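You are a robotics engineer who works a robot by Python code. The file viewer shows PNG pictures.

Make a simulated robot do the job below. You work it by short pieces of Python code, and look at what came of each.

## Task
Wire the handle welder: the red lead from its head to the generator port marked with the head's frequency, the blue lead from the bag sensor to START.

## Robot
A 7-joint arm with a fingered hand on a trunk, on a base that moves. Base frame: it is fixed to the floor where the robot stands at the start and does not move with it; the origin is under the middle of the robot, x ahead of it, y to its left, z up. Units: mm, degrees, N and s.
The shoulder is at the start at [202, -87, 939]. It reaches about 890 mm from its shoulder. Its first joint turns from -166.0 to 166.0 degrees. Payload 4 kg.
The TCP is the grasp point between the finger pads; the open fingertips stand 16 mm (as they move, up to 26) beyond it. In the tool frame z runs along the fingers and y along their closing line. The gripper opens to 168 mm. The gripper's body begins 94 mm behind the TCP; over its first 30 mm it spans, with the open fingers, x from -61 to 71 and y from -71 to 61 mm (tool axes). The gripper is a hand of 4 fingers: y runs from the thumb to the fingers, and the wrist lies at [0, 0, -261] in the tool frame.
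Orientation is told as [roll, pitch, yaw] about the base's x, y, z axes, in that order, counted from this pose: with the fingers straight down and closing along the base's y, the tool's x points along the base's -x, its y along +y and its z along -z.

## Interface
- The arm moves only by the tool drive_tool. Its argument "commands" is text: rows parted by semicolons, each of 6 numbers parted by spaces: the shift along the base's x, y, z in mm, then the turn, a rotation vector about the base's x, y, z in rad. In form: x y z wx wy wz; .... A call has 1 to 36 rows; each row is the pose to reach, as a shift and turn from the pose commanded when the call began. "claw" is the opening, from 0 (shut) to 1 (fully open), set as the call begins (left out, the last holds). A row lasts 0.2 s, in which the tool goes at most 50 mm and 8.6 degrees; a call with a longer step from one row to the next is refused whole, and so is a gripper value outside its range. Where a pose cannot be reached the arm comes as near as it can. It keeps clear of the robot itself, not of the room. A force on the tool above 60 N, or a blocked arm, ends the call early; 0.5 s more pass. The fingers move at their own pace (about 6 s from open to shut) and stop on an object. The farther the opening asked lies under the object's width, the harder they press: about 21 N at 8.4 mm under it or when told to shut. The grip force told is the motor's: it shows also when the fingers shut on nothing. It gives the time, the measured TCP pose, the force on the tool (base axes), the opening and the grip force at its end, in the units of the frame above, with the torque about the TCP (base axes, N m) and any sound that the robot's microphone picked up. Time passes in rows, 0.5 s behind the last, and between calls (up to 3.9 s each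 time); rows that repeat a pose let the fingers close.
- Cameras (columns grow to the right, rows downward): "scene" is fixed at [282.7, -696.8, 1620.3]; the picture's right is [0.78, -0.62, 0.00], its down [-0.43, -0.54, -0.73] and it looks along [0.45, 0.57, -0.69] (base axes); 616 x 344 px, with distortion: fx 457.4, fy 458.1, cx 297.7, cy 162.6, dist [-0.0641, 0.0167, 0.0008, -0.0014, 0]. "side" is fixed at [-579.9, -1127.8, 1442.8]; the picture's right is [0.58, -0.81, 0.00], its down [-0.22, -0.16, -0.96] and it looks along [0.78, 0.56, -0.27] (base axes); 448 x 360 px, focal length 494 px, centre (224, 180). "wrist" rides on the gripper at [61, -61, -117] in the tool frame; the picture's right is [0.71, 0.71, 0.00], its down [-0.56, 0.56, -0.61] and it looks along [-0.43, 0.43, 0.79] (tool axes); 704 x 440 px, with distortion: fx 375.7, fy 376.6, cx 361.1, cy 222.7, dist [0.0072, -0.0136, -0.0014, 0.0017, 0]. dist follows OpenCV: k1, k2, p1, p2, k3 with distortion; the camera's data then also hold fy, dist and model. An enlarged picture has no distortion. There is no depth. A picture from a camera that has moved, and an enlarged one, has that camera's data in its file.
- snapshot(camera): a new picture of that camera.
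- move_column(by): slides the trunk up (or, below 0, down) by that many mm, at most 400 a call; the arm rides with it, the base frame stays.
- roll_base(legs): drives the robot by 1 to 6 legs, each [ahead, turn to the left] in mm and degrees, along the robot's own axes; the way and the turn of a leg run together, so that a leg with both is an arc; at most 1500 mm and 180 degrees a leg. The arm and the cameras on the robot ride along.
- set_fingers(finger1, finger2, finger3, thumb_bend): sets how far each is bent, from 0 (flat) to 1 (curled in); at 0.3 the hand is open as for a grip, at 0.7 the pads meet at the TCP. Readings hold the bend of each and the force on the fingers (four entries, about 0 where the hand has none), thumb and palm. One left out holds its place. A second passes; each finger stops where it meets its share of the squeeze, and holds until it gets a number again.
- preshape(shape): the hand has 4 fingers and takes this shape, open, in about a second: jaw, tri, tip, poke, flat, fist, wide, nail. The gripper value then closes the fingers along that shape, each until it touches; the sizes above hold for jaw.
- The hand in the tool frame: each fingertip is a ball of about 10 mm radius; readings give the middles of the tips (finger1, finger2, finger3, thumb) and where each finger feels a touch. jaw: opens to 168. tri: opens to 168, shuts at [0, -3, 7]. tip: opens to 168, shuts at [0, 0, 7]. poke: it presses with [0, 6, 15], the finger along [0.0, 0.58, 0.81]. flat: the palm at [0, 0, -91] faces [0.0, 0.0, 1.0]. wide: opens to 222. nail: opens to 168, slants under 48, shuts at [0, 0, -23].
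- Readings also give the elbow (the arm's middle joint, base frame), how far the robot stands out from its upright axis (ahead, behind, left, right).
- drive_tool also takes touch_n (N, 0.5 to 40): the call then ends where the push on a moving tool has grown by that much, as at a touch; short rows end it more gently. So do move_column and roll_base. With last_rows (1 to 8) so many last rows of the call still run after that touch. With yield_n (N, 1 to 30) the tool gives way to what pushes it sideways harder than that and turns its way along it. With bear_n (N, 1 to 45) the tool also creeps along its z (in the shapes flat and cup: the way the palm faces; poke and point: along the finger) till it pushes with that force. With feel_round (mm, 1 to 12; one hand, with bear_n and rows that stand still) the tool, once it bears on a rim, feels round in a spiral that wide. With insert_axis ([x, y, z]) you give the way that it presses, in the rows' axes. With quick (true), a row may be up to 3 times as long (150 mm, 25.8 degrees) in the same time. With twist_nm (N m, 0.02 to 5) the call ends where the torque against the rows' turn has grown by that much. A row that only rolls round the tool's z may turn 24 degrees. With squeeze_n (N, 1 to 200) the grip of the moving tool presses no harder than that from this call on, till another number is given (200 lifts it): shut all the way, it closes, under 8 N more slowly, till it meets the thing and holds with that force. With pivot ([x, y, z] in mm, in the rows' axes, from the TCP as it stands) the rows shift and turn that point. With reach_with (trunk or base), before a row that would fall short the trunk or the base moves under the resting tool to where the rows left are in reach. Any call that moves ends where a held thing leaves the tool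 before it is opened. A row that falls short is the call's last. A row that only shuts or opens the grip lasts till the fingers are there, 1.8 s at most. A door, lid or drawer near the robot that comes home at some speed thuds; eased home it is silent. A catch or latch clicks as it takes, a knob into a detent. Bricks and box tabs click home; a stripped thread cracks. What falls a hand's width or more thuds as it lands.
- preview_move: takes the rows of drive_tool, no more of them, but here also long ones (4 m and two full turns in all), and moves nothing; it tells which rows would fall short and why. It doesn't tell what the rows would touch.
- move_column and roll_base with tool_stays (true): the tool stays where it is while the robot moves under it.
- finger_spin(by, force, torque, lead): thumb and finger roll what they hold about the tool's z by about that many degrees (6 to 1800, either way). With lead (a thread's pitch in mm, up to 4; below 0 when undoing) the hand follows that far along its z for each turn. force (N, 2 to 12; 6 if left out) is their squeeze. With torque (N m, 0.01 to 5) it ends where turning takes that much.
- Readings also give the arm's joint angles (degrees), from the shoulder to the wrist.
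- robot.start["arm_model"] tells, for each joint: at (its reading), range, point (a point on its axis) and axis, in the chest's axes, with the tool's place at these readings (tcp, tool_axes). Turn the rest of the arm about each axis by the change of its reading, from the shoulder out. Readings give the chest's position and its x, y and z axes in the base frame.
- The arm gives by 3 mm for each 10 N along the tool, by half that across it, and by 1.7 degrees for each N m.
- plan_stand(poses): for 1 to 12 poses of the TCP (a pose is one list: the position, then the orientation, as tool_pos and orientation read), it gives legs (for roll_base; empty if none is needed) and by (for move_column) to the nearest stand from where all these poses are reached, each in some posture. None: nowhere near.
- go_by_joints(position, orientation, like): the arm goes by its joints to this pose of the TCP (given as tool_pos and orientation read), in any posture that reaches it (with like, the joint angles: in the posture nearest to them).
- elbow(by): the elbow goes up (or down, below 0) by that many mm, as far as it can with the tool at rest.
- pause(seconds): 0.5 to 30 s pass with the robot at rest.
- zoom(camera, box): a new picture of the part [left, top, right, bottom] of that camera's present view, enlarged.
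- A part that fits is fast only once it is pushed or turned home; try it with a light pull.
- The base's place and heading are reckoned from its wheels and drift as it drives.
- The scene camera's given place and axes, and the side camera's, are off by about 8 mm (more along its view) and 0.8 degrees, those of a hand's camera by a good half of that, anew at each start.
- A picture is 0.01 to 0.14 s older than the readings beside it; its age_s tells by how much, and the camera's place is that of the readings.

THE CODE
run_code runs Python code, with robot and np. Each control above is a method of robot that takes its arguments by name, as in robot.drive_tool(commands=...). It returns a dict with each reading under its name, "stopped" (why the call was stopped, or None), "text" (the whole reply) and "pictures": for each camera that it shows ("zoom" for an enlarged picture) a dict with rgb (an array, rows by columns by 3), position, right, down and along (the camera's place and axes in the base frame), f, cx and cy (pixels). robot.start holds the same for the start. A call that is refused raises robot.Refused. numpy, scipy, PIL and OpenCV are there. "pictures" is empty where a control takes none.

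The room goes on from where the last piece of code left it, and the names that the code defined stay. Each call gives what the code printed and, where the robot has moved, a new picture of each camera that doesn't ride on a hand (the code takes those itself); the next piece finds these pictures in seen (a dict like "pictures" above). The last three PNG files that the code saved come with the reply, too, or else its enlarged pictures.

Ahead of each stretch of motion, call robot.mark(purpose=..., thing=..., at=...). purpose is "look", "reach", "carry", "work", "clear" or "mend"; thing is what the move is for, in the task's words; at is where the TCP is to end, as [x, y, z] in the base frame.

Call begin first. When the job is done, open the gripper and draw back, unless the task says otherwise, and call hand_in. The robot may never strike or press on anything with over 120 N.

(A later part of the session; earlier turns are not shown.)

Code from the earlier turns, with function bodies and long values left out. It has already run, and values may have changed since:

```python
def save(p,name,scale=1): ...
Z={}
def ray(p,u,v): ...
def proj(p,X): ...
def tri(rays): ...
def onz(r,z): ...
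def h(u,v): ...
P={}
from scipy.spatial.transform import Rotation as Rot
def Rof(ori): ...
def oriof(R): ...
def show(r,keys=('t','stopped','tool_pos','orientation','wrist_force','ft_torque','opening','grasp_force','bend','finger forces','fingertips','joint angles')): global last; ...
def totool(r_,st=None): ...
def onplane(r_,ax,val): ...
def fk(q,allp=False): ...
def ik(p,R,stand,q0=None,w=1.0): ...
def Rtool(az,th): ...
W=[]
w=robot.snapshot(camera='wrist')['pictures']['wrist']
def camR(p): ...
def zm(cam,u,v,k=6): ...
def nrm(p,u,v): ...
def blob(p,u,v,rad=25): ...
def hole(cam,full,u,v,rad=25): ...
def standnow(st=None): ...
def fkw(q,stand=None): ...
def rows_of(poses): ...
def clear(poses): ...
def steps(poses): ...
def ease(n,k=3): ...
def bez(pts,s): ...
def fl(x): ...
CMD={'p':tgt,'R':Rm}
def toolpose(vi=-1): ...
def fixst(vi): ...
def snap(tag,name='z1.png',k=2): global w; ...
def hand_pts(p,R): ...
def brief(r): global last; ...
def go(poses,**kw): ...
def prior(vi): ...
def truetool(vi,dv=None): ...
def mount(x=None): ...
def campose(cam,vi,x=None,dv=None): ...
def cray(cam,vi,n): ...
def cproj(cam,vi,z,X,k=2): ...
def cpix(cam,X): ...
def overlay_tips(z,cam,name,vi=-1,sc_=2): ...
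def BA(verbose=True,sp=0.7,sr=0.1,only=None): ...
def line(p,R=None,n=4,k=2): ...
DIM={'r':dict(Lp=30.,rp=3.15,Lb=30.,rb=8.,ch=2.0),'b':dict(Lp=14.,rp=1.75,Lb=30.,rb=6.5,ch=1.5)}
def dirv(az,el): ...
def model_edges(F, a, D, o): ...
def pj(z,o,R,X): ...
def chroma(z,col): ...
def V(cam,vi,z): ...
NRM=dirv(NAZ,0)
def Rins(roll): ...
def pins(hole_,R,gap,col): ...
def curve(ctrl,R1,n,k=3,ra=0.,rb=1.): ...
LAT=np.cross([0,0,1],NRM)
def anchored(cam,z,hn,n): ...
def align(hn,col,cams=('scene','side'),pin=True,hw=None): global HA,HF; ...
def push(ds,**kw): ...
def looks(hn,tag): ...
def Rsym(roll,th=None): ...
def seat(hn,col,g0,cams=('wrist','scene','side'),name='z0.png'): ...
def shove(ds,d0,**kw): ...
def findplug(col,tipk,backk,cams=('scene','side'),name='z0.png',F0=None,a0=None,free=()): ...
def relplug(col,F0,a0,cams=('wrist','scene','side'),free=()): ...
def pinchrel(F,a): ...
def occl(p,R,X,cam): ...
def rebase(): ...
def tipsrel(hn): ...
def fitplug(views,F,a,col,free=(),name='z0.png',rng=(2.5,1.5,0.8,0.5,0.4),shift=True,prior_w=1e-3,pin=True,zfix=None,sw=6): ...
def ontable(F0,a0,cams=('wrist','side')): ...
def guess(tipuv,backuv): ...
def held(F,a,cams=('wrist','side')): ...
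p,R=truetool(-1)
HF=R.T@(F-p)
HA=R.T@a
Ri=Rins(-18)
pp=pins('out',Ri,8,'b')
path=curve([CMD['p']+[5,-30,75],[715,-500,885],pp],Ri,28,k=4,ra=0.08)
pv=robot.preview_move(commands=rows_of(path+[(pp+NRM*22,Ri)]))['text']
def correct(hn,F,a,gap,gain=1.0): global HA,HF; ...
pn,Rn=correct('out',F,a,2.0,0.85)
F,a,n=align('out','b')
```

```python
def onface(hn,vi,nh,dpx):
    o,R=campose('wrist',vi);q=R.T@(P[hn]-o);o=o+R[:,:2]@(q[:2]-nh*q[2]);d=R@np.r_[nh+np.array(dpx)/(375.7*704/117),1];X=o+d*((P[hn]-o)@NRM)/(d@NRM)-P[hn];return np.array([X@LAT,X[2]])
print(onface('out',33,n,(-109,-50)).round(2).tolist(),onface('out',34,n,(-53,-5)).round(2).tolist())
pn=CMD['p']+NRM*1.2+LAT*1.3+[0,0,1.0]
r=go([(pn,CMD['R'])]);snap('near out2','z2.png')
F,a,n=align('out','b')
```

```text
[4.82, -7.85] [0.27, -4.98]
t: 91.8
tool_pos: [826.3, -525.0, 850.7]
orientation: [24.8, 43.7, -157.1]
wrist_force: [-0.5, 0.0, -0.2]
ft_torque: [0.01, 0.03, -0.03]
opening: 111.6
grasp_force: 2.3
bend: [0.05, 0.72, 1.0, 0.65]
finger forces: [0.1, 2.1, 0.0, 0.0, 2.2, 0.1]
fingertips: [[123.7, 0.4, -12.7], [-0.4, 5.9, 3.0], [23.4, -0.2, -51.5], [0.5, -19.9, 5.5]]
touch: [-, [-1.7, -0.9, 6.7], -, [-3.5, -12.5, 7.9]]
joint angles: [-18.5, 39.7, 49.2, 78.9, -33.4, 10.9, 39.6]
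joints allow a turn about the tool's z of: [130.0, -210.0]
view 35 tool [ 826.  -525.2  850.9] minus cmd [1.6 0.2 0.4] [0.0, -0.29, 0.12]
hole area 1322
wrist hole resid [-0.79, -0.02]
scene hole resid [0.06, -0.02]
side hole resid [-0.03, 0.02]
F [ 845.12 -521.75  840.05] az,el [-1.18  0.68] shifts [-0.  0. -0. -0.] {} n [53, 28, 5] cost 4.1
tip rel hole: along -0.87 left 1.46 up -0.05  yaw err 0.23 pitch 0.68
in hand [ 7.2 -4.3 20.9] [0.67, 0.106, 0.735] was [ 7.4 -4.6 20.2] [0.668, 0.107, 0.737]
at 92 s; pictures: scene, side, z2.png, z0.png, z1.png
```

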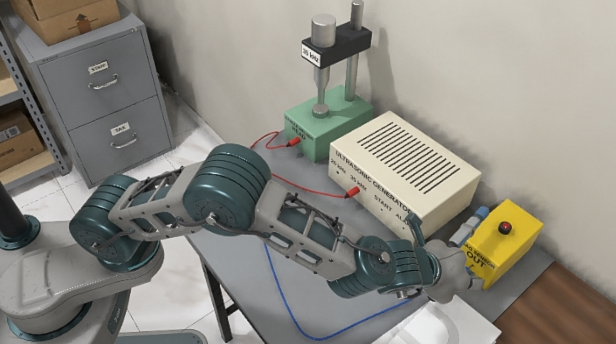

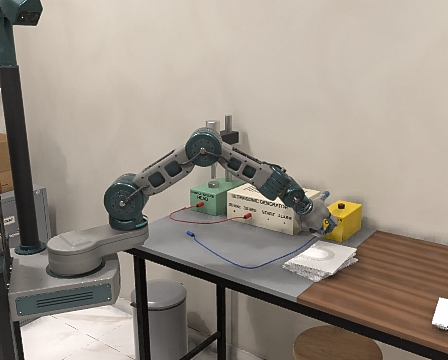

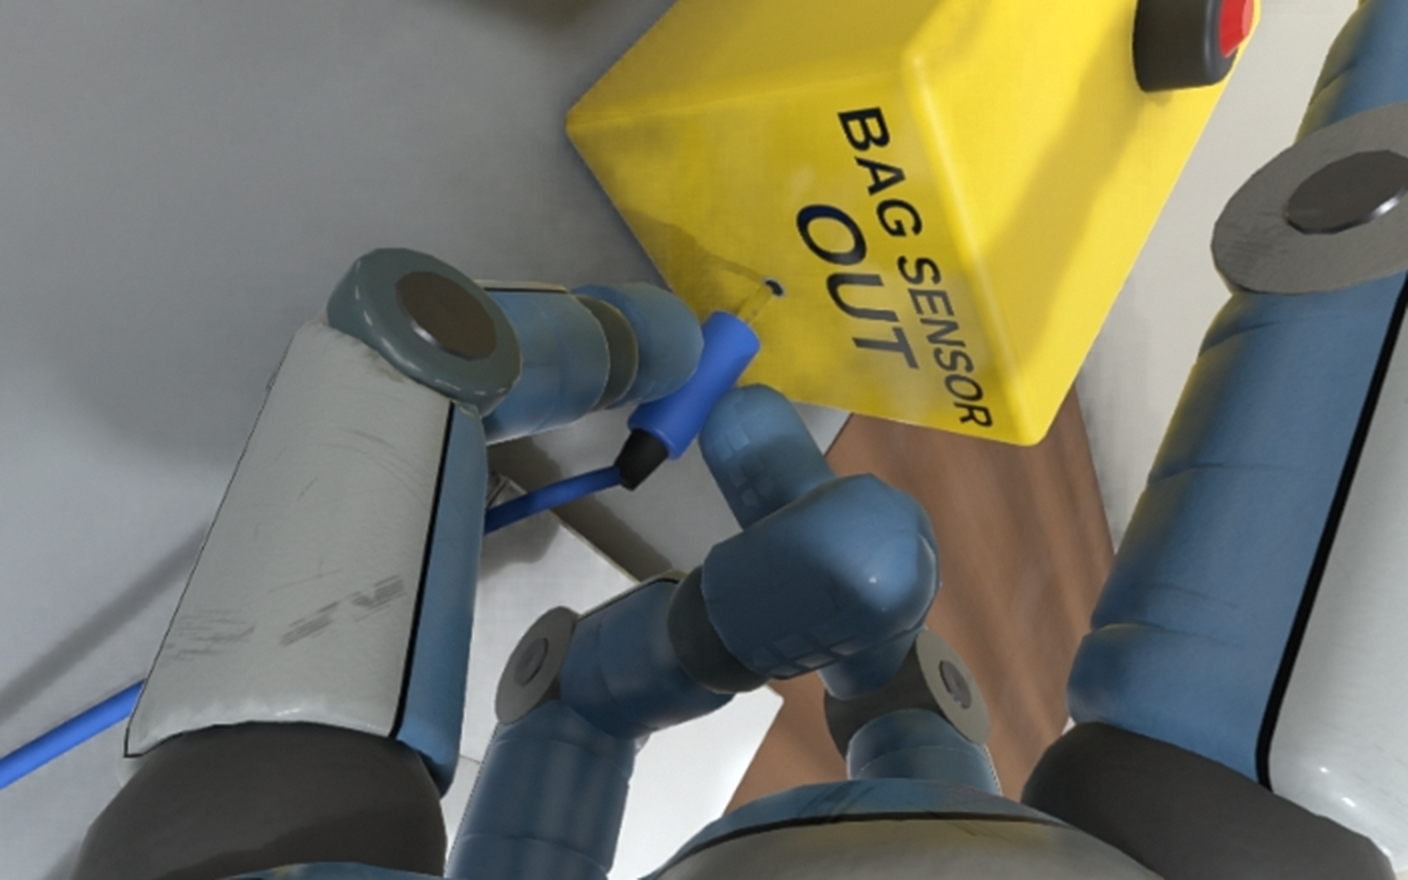

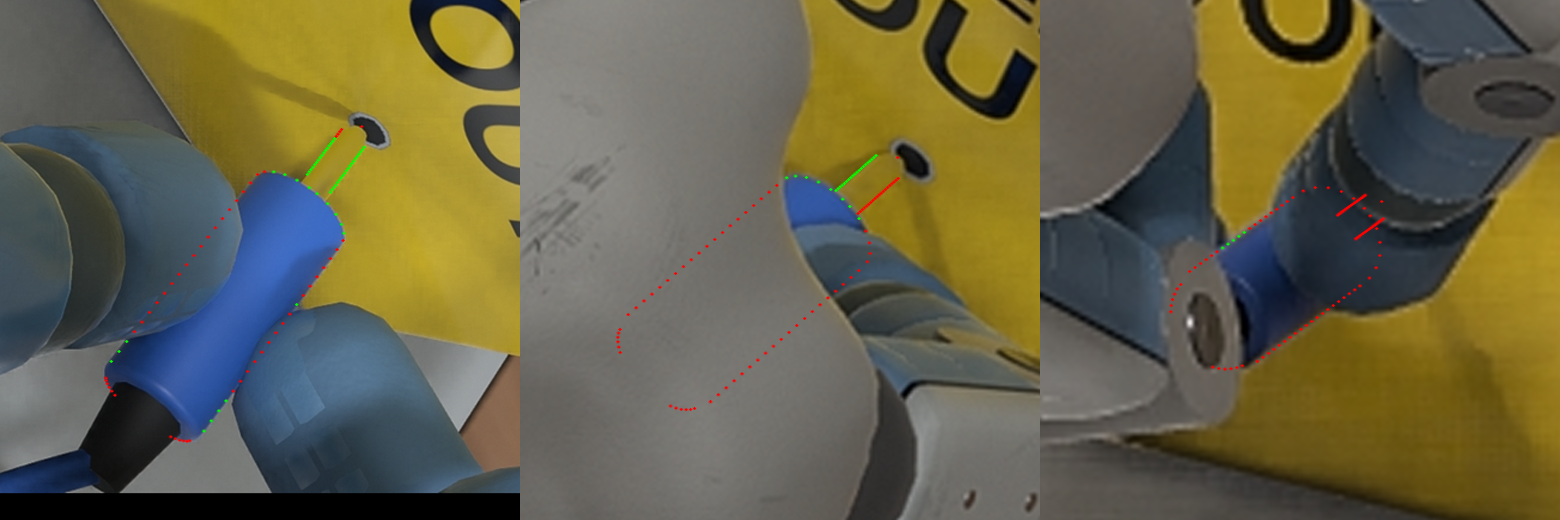

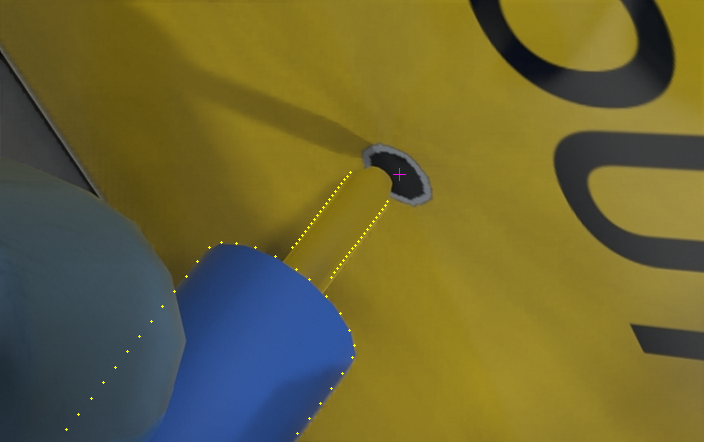

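```python
pn=CMD['p']-LAT*0.9-NRM*0.3
r=go([((pn+CMD['p'])/2,CMD['R']),(pn,CMD['R']),(pn,CMD['R'])]);snap('near out3',None)
F,a,n=align('out','b')
```

```text
t: 92.5
tool_pos: [824.7, -527.2, 851.5]
orientation: [24.8, 43.7, -157.1]
wrist_force: [-0.2, 0.1, 0.8]
ft_torque: [-0.02, -0.02, 0.0]
opening: 111.6
grasp_force: 2.0
bend: [0.05, 0.72, 1.0, 0.65]
finger forces: [0.0, 2.1, 0.0, 0.0, 2.1, 0.0]
fingertips: [[123.7, 0.4, -12.7], [-0.4, 5.9, 3.0], [23.4, -0.2, -51.5], [0.5, -19.9, 5.5]]
touch: [-, [-1.9, -1.1, 6.7], -, [-2.2, -12.9, 8.3]]
joint angles: [-18.4, 39.6, 49.1, 78.8, -33.4, 11.1, 39.6]
joints allow a turn about the tool's z of: [130.0, -210.0]
view 36 tool [ 825.8 -526.6  851.3] minus cmd [ 1.8 -0.3  0.8] [0.07, -0.31, 0.13]
hole area 1463
wrist hole resid [-0.52, -0.49]
scene hole resid [0.06, -0.02]
side hole resid [-0.03, 0.02]
F [ 844.72 -522.82  840.89] az,el [-1.05  0.96] shifts [-0.  0. -0. -0.] {} n [53, 32, 3] cost 3.8
tip rel hole: along -1.25 left 0.41 up 0.86  yaw err 0.35 pitch 0.96
in hand [ 7.4 -4.5 20.5] [0.674, 0.106, 0.731] was [ 7.4 -4.6 20.2] [0.668, 0.107, 0.737]
at 93 s; pictures: scene, side, z0.png, z1.png
```

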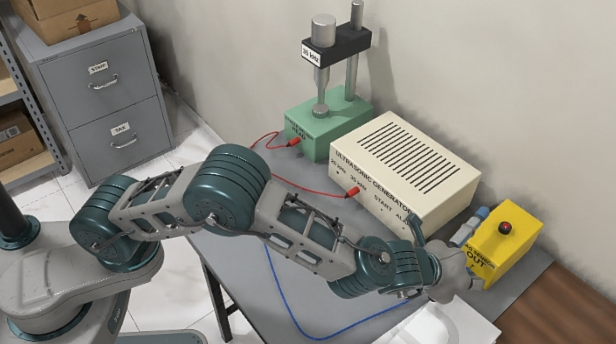

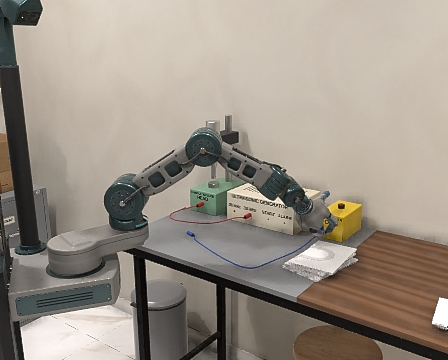

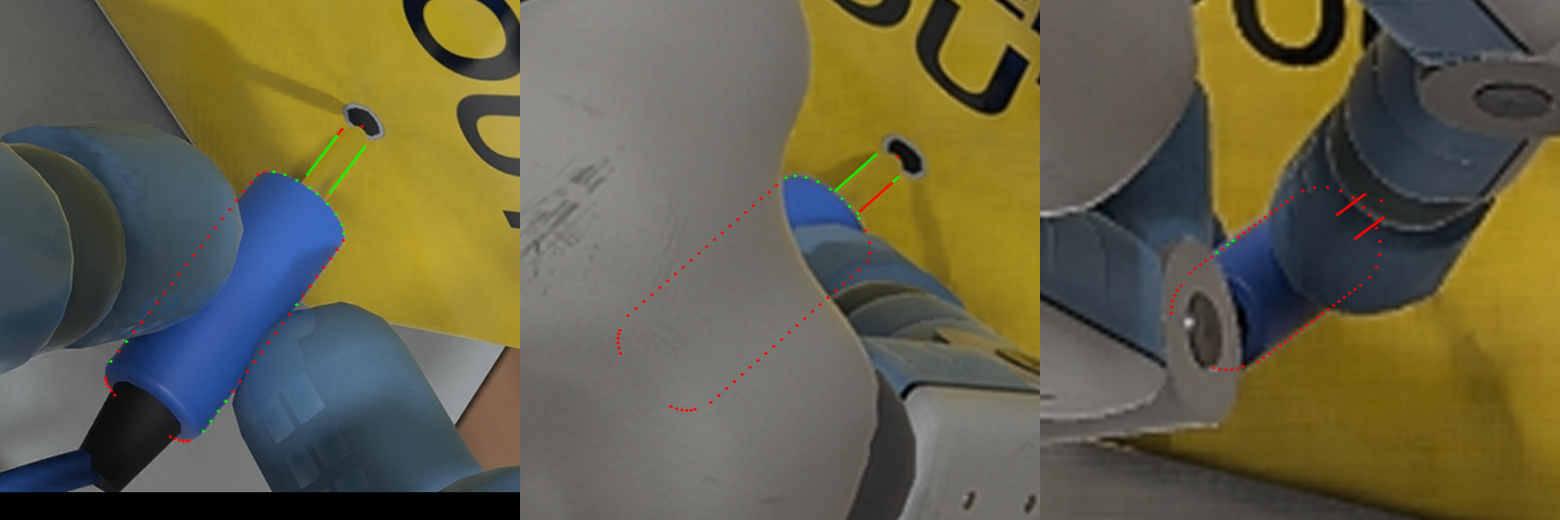

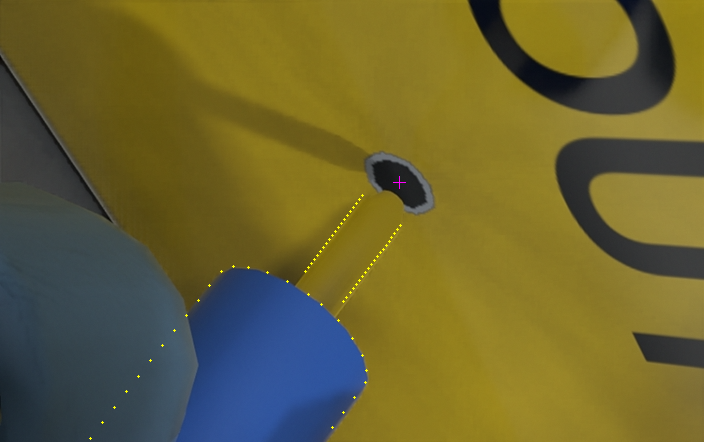

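```python
OFF=np.array(last['tool_pos'])-CMD['p'];p0=CMD['p']-LAT*0.3+[0,0,-0.55];GAP=1.25
robot.mark(purpose='work',thing='blue lead plug into the bag sensor',at=fl(p0+NRM*(GAP+14)))
r=push([0.4,1.2,2.1,3.0,3.9,4.7,5.3])
looks('out','in out')
F,a=seat('out','b',10)
```

```text
t: 94.1
tool_pos: [829.4, -527.2, 848.5]
orientation: [24.8, 43.7, -157.2]
wrist_force: [-1.8, 0.4, 0.0]
ft_torque: [-0.01, 0.0, 0.0]
opening: 111.6
grasp_force: 1.8
bend: [0.05, 0.72, 1.0, 0.65]
finger forces: [0.0, 2.1, 0.1, 0.0, 2.3, 0.0]
fingertips: [[123.7, 0.4, -12.7], [-0.4, 5.9, 3.0], [23.4, -0.2, -51.5], [0.5, -19.9, 5.5]]
touch: [-, [-2.7, -0.9, 6.3], -, [-3.3, -13.7, 7.5]]
joint angles: [-18.1, 38.8, 50.0, 77.5, -33.1, 11.3, 40.1]
joints allow a turn about the tool's z of: [130.0, -210.0]
depth by reading 3.448579500421901
view 37 tool [ 830.7 -528.4  848.8] minus cmd [ 1.3 -1.7 -1.1] [0.08, -0.35, 0.17]
F [ 849.06 -523.54  839.97] az,el [0.17 3.4 ] shifts [ 0.    0.   -0.13  0.06] {} n [7, 6, 18] cost 1.8
gap 10.89 left -0.29 up -0.30  yaw err 1.57 pitch 3.40
at 94 s; pictures: scene, side, z1.png, z2.png, z0.png
```

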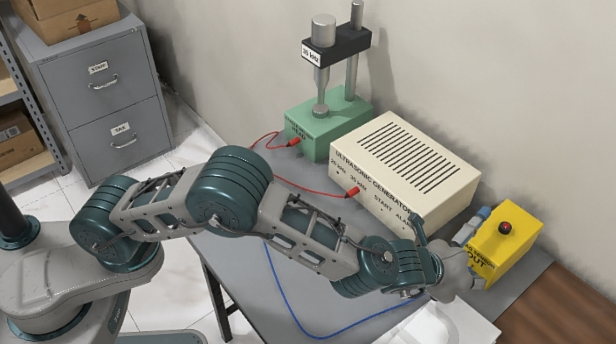

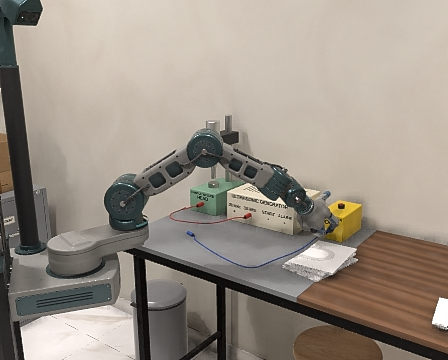

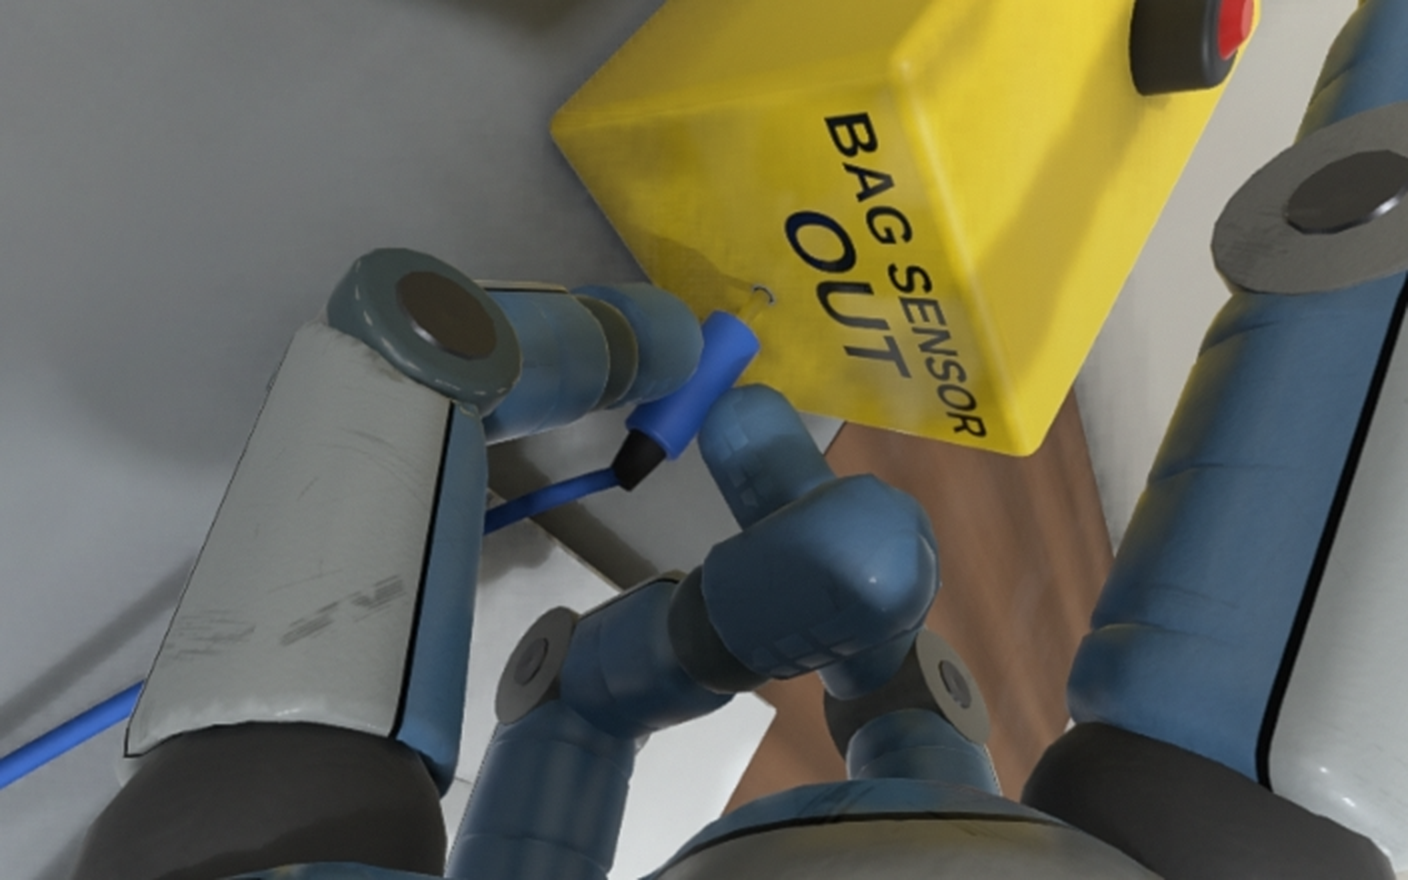

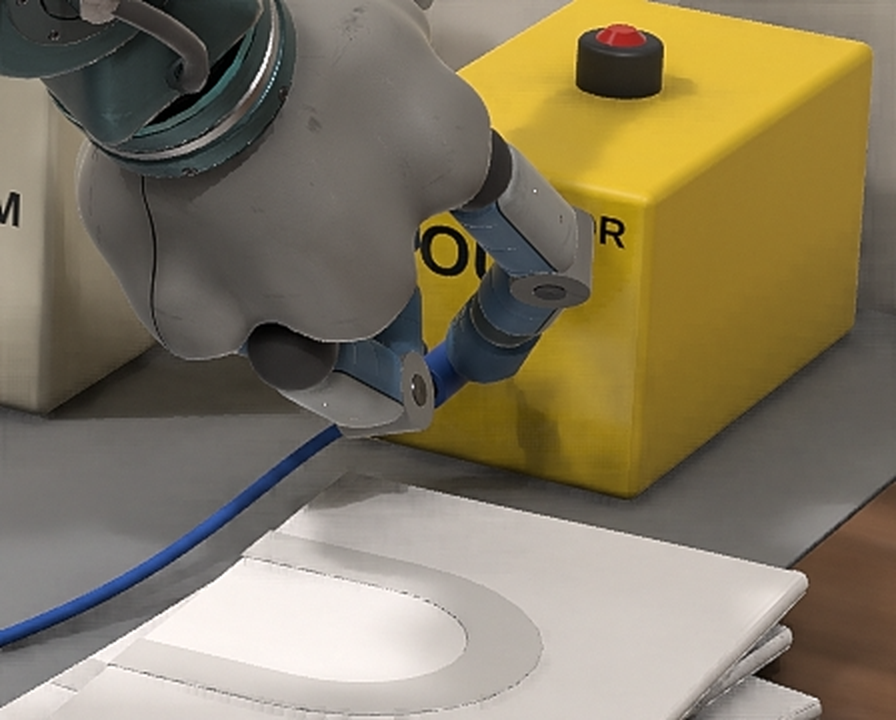

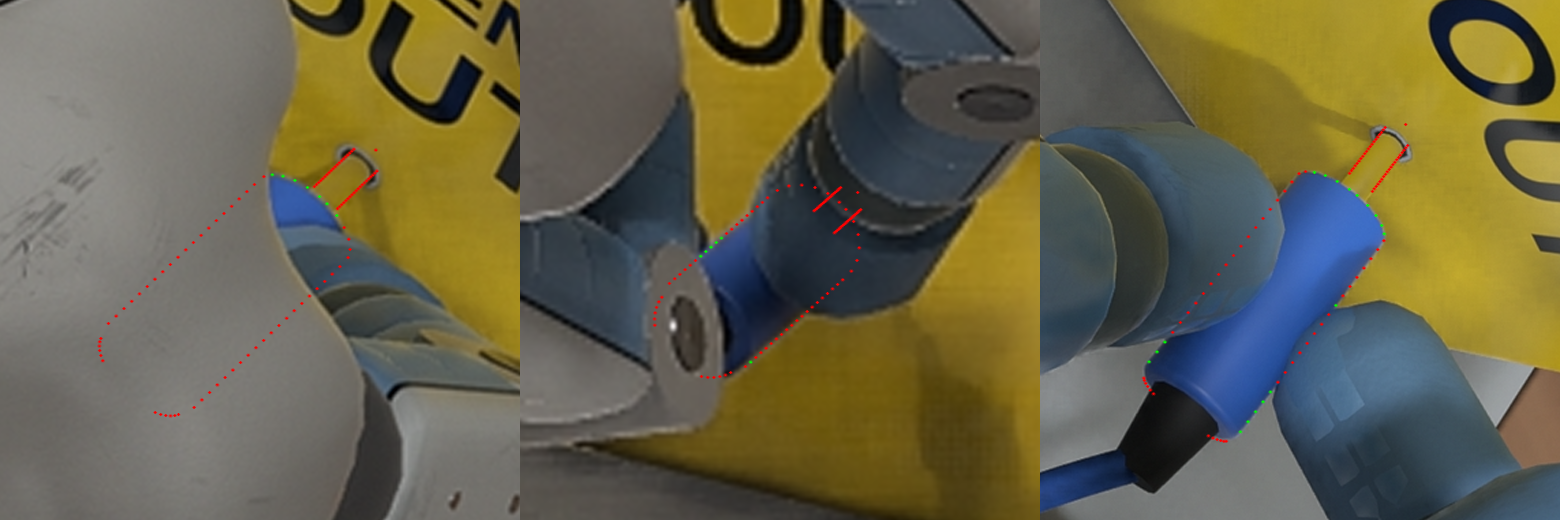

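```python
r=robot.set_fingers(finger2=0.80,thumb_bend=0.76);brief(r)
looks('out','tight out')
F,a=seat('out','b',10)
```

```text
t: 95.0
tool_pos: [829.6, -527.0, 848.9]
orientation: [24.8, 43.8, -157.1]
wrist_force: [-0.5, 0.5, 0.1]
mean force: [-0.37, -0.02, -0.03]
ft_torque: [-0.01, 0.01, 0.0]
opening: 111.0
grasp_force: 0.0
bend: [0.05, 0.74, 1.0, 0.68]
finger forces: [0.0, 0.1, 0.2, 0.0, 0.1, 0.1]
fingertips: [[123.7, 0.4, -12.7], [-0.7, 0.3, 0.8], [23.4, -0.2, -51.5], [0.7, -14.8, 7.2]]
joint angles: [-18.1, 38.8, 50.0, 77.5, -33.1, 11.3, 40.2]
view 38 tool [ 830.9 -528.3  849.2] minus cmd [ 1.5 -1.6 -0.7] [0.06, -0.4, 0.18]
F [ 849.96 -523.27  840.27] az,el [-1.41 -0.  ] shifts [ 0.  0. -0.  0.] {} n [0, 0, 0] cost 0.0
gap 10.00 left -0.00 up 0.00  yaw err 0.00 pitch -0.00
at 95 s; pictures: scene, side, z1.png, z2.png, z0.png
```

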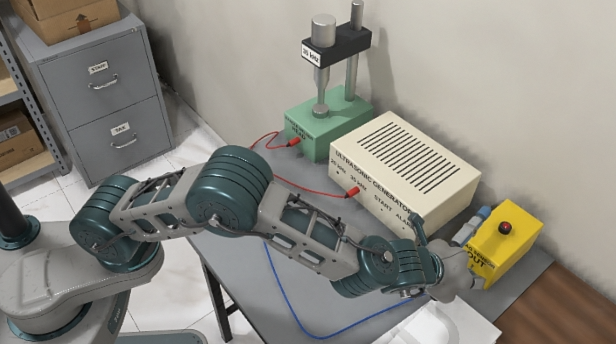

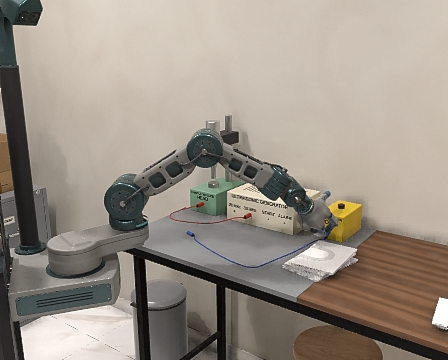

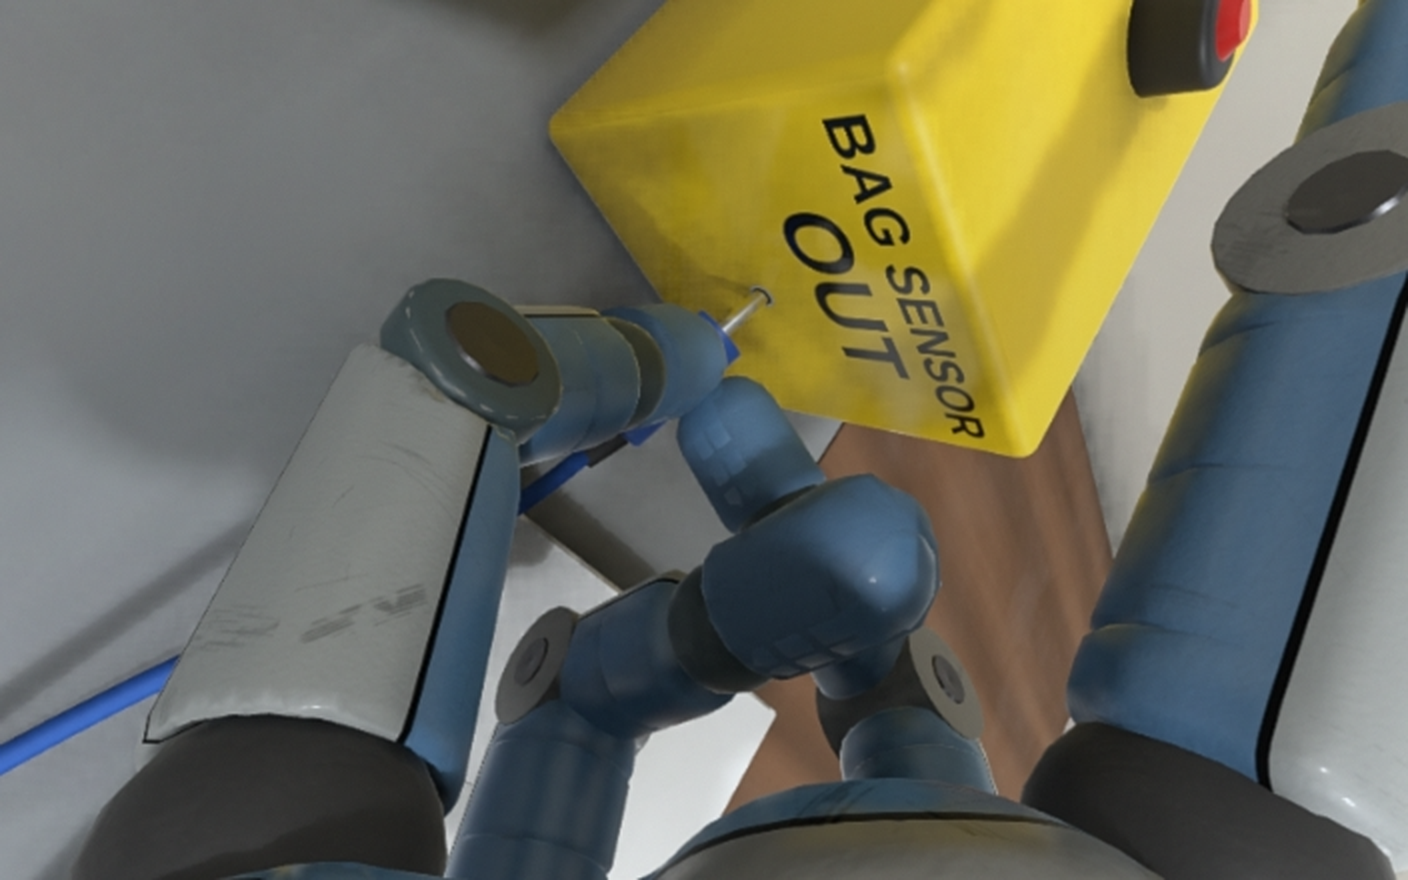

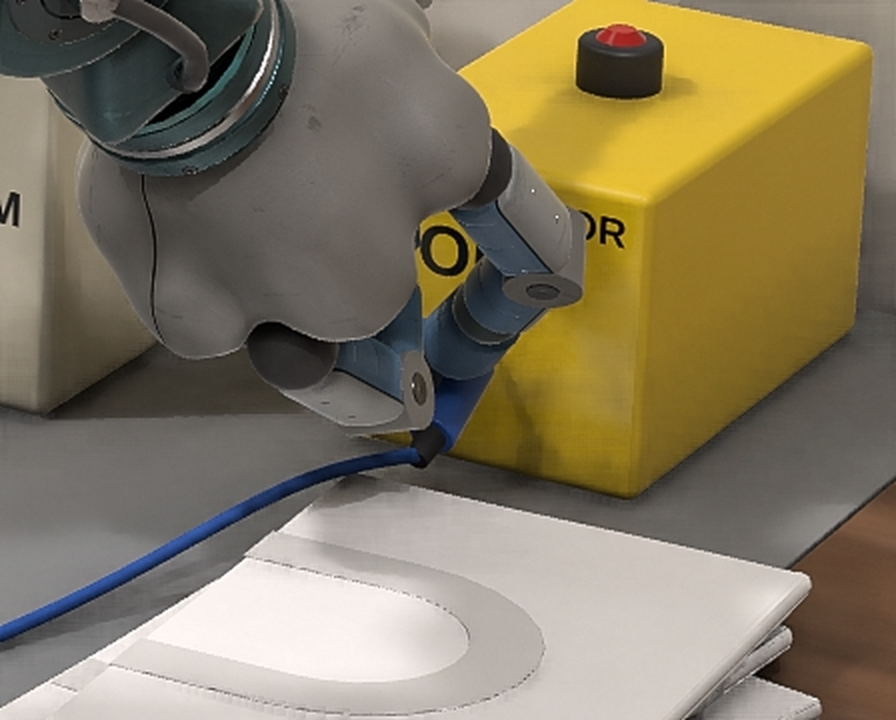

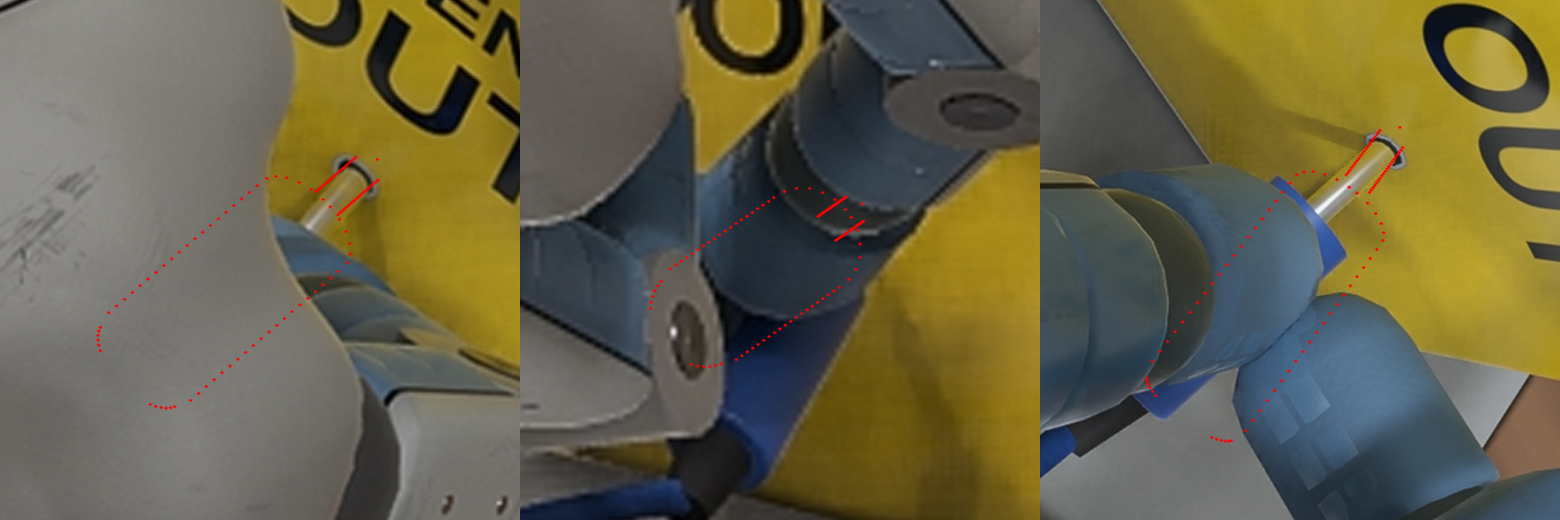

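```python
looks('out','after squeeze')
```

```text
view 39 tool [ 830.9 -528.3  849.2] minus cmd [ 1.5 -1.6 -0.7] [0.06, -0.4, 0.18]
at 95 s; pictures: z1.png, z0.png, z2.png
```

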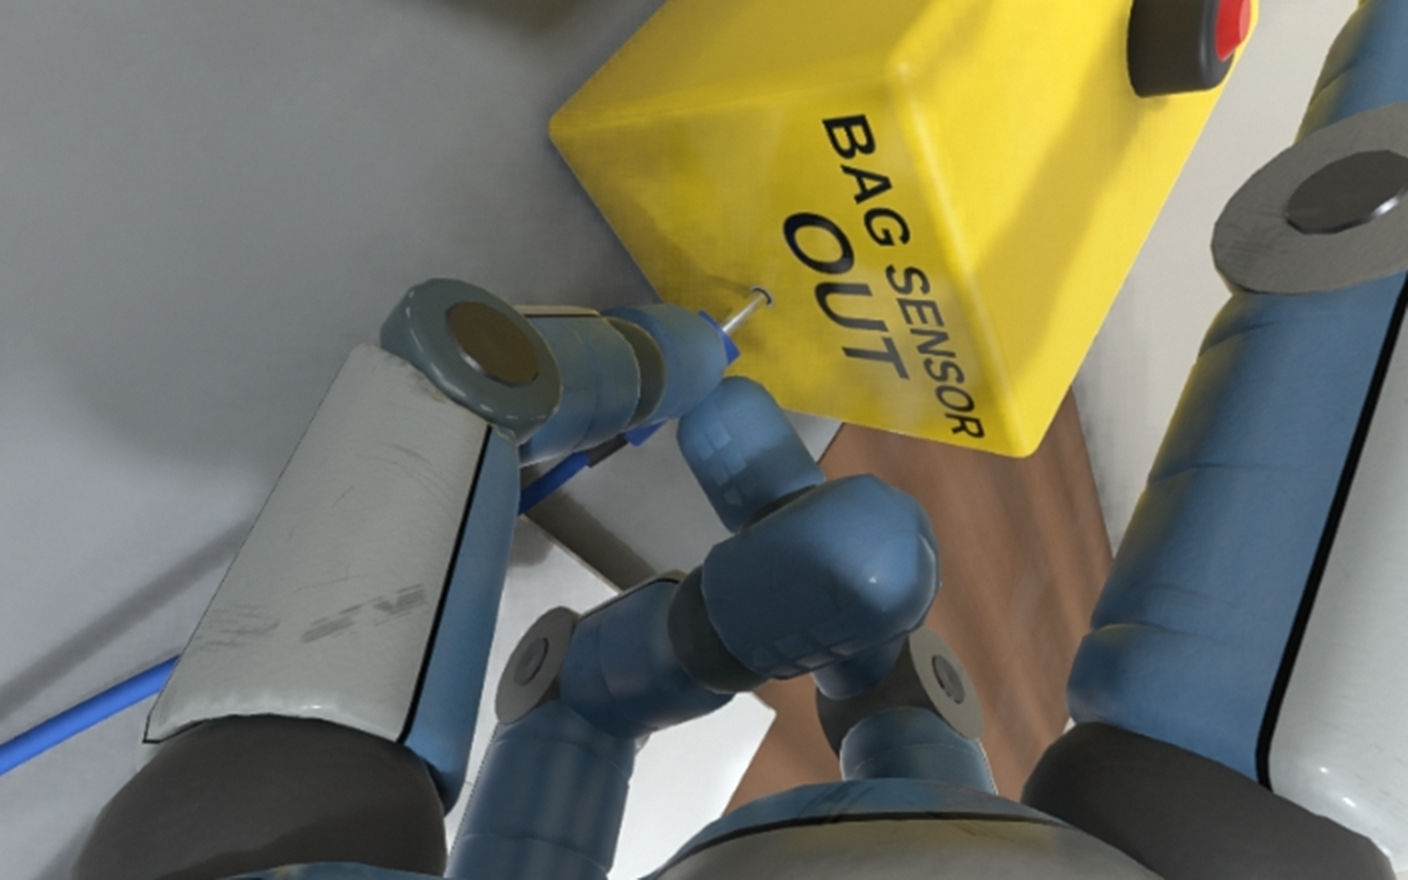

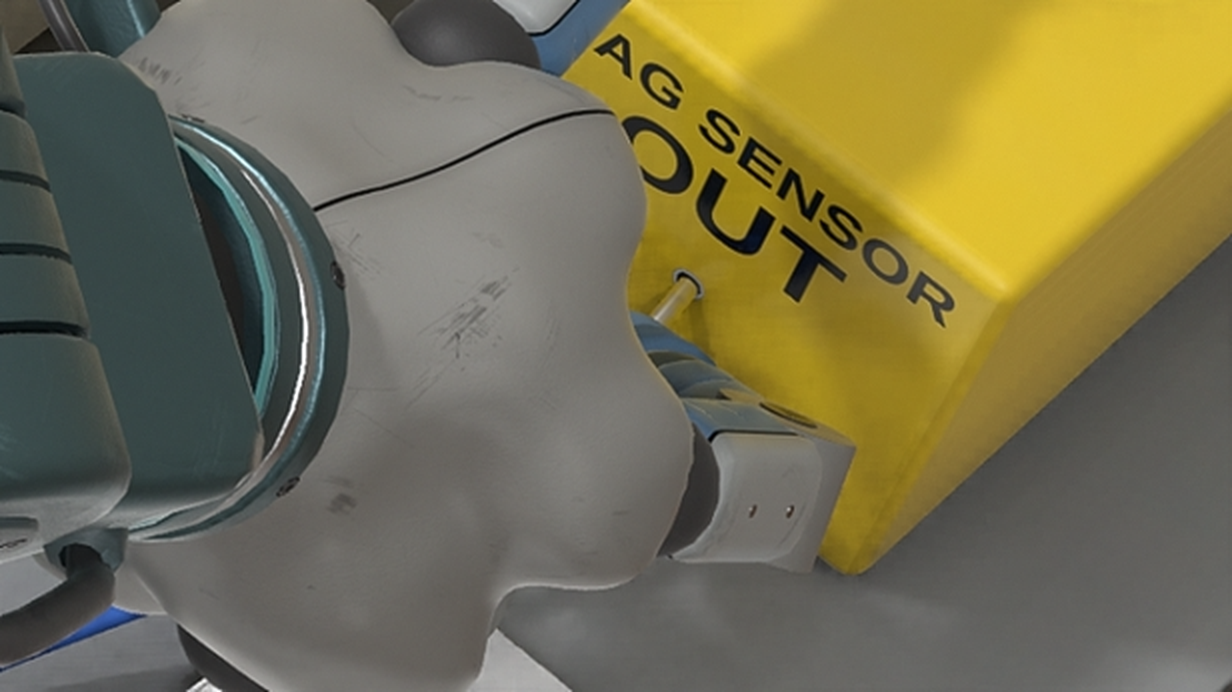

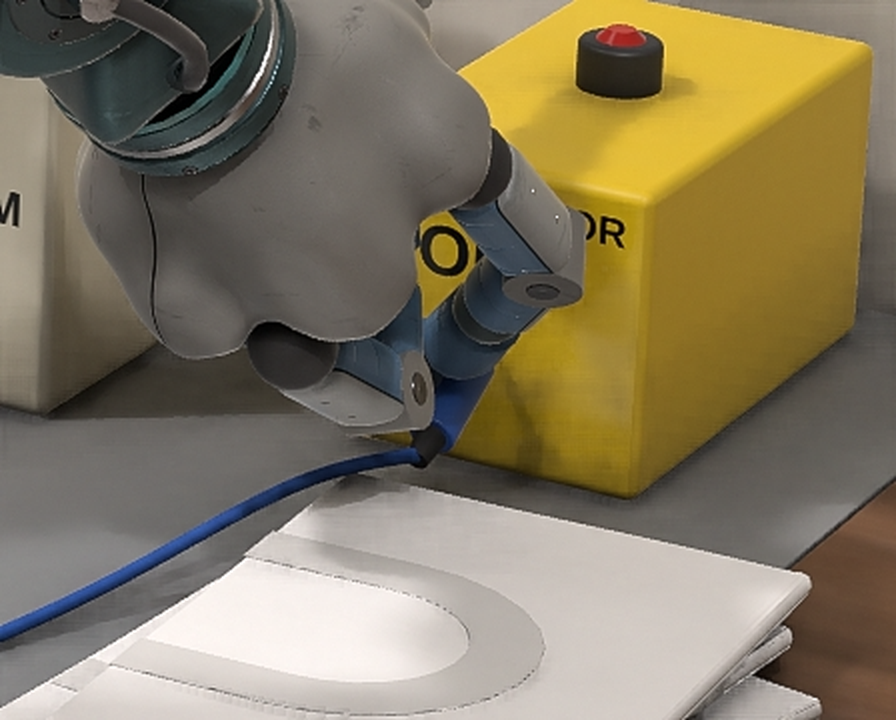

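```python
robot.mark(purpose='mend',thing='blue lead plug that slipped from the pinch',at=[828,-523,835])
r=robot.set_fingers(finger2=0.64,thumb_bend=0.64);brief(r)
looks('out','opened out')
```

```text
t: 96.2
tool_pos: [829.6, -527.1, 848.8]
orientation: [24.8, 43.7, -157.1]
wrist_force: [-0.4, -0.1, 0.1]
mean force: [0.04, 0.04, 0.15]
ft_torque: [-0.02, 0.02, -0.01]
opening: 112.1
grasp_force: 0.1
bend: [0.05, 0.65, 1.0, 0.64]
finger forces: [0.0, 0.1, 0.0, 0.1, 0.0, 0.1]
fingertips: [[123.7, 0.4, -12.7], [-0.2, 20.4, 5.9], [23.4, -0.2, -51.5], [-0.7, -21.7, 6.7]]
joint angles: [-18.1, 38.8, 50.0, 77.4, -33.1, 11.3, 40.2]
view 40 tool [ 831.  -528.4  849. ] minus cmd [ 1.6 -1.7 -0.9] [0.05, -0.39, 0.17]
at 96 s; pictures: scene, side, z1.png, z0.png, z2.png
```

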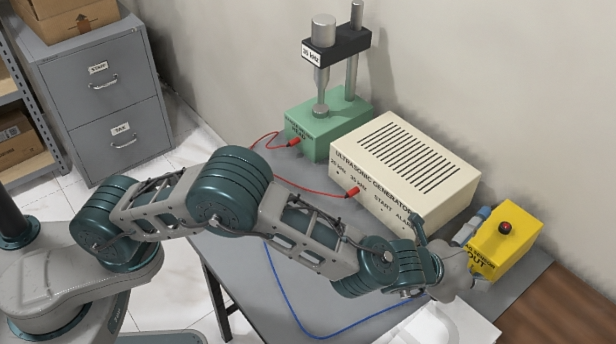

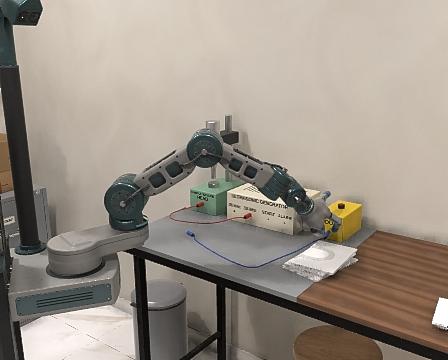

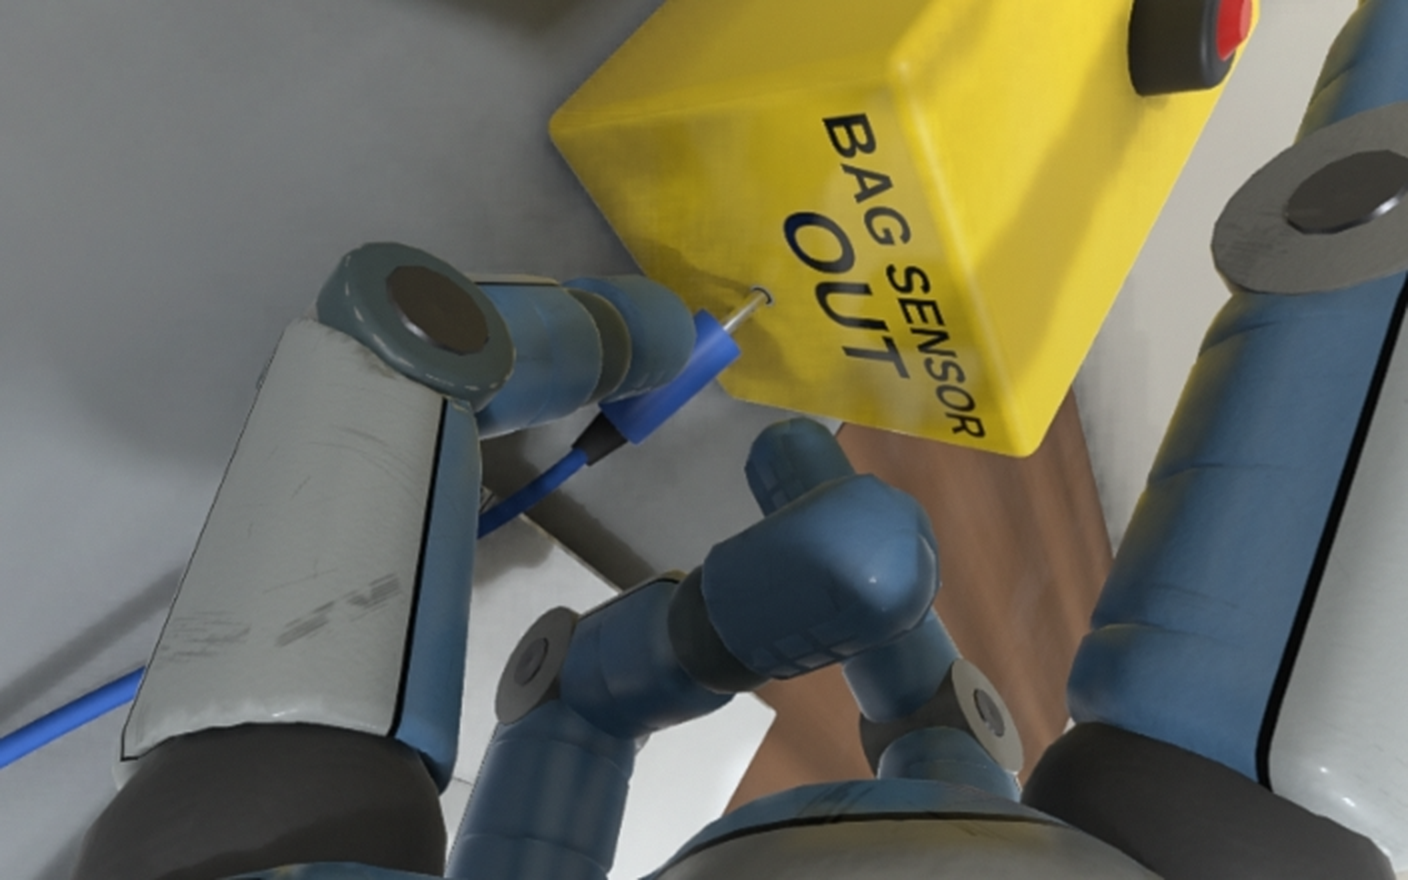

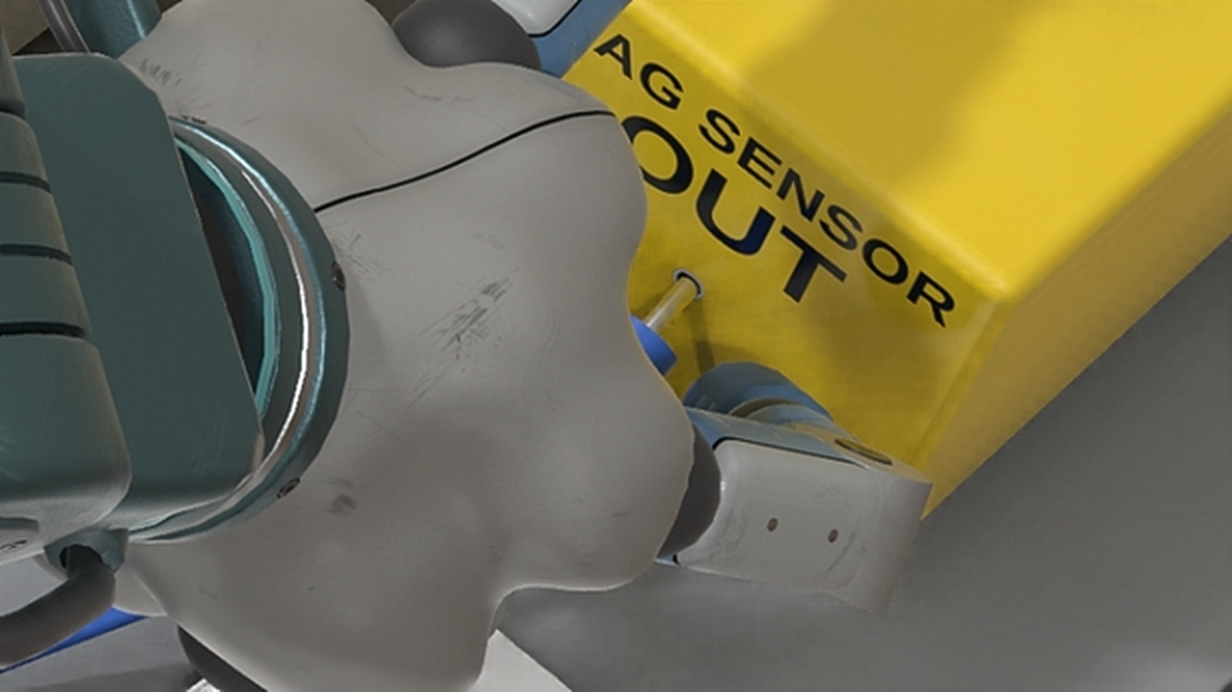

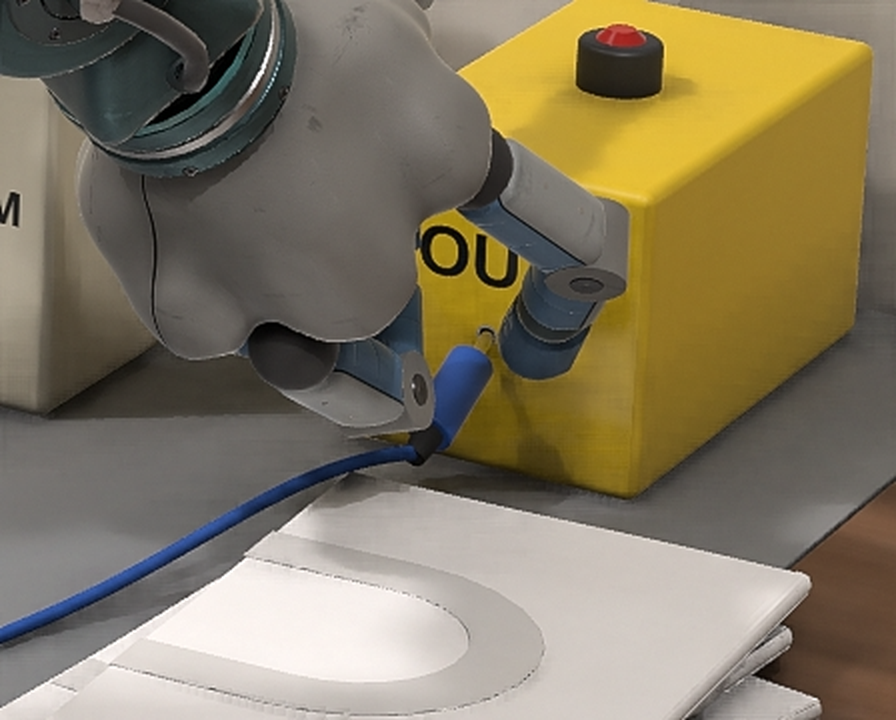

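```python
bk,e=tri([cray('wrist',-1,nrm(w,*h(581,455))),cray('side',0,nrm(Z['sd'],*h(417,454)))]);print(bk,e,np.linalg.norm(bk-P['out']))
a=(P['out']-bk)/np.linalg.norm(P['out']-bk);F=bk+a*39.7
F,a=held(F,a,cams=('wrist','scene','side'))
d=F+14*a-P['out'];print('tip',d@NRM,d@LAT,d[2])
Fh,ah=F.copy(),a.copy()
p,R=truetool(-1);print(R.T@a, R.T@(F-a*17-p))
# bag stack outline
for uv in[(968,28),(1141,55),(1141,420),(983,448)]: print(onz(cray('wrist',2,nrm(W[2]['p'],*h(*uv))),819.5))
```

```text
[ 813.5 -524.7  821.2] [0.3, 0.3] 50.19897898638843
F [ 849.88 -524.07  835.79] az,el [ 1.99 23.18] shifts [ 0.17 -0.13  0.13  0.  ] {} n [63, 37, 52] cost 16.4
pinch rel front: along -10.8 left -3.3 up 8.5 [ 830.3 -527.7  848.9] [ 829.4 -526.7  849.9]
tip 2.7879566334789367 -0.03827503134848796 1.0321352144487719
[0.9 0.2 0.4] [-10.2  -8.7  15.5]
[ 794.5 -511.5  819.5]
[ 798.4 -638.1  819.5]
[ 601.8 -643.2  819.5]
[ 599.5 -518.6  819.5]
at 96 s; pictures: z0.png
```

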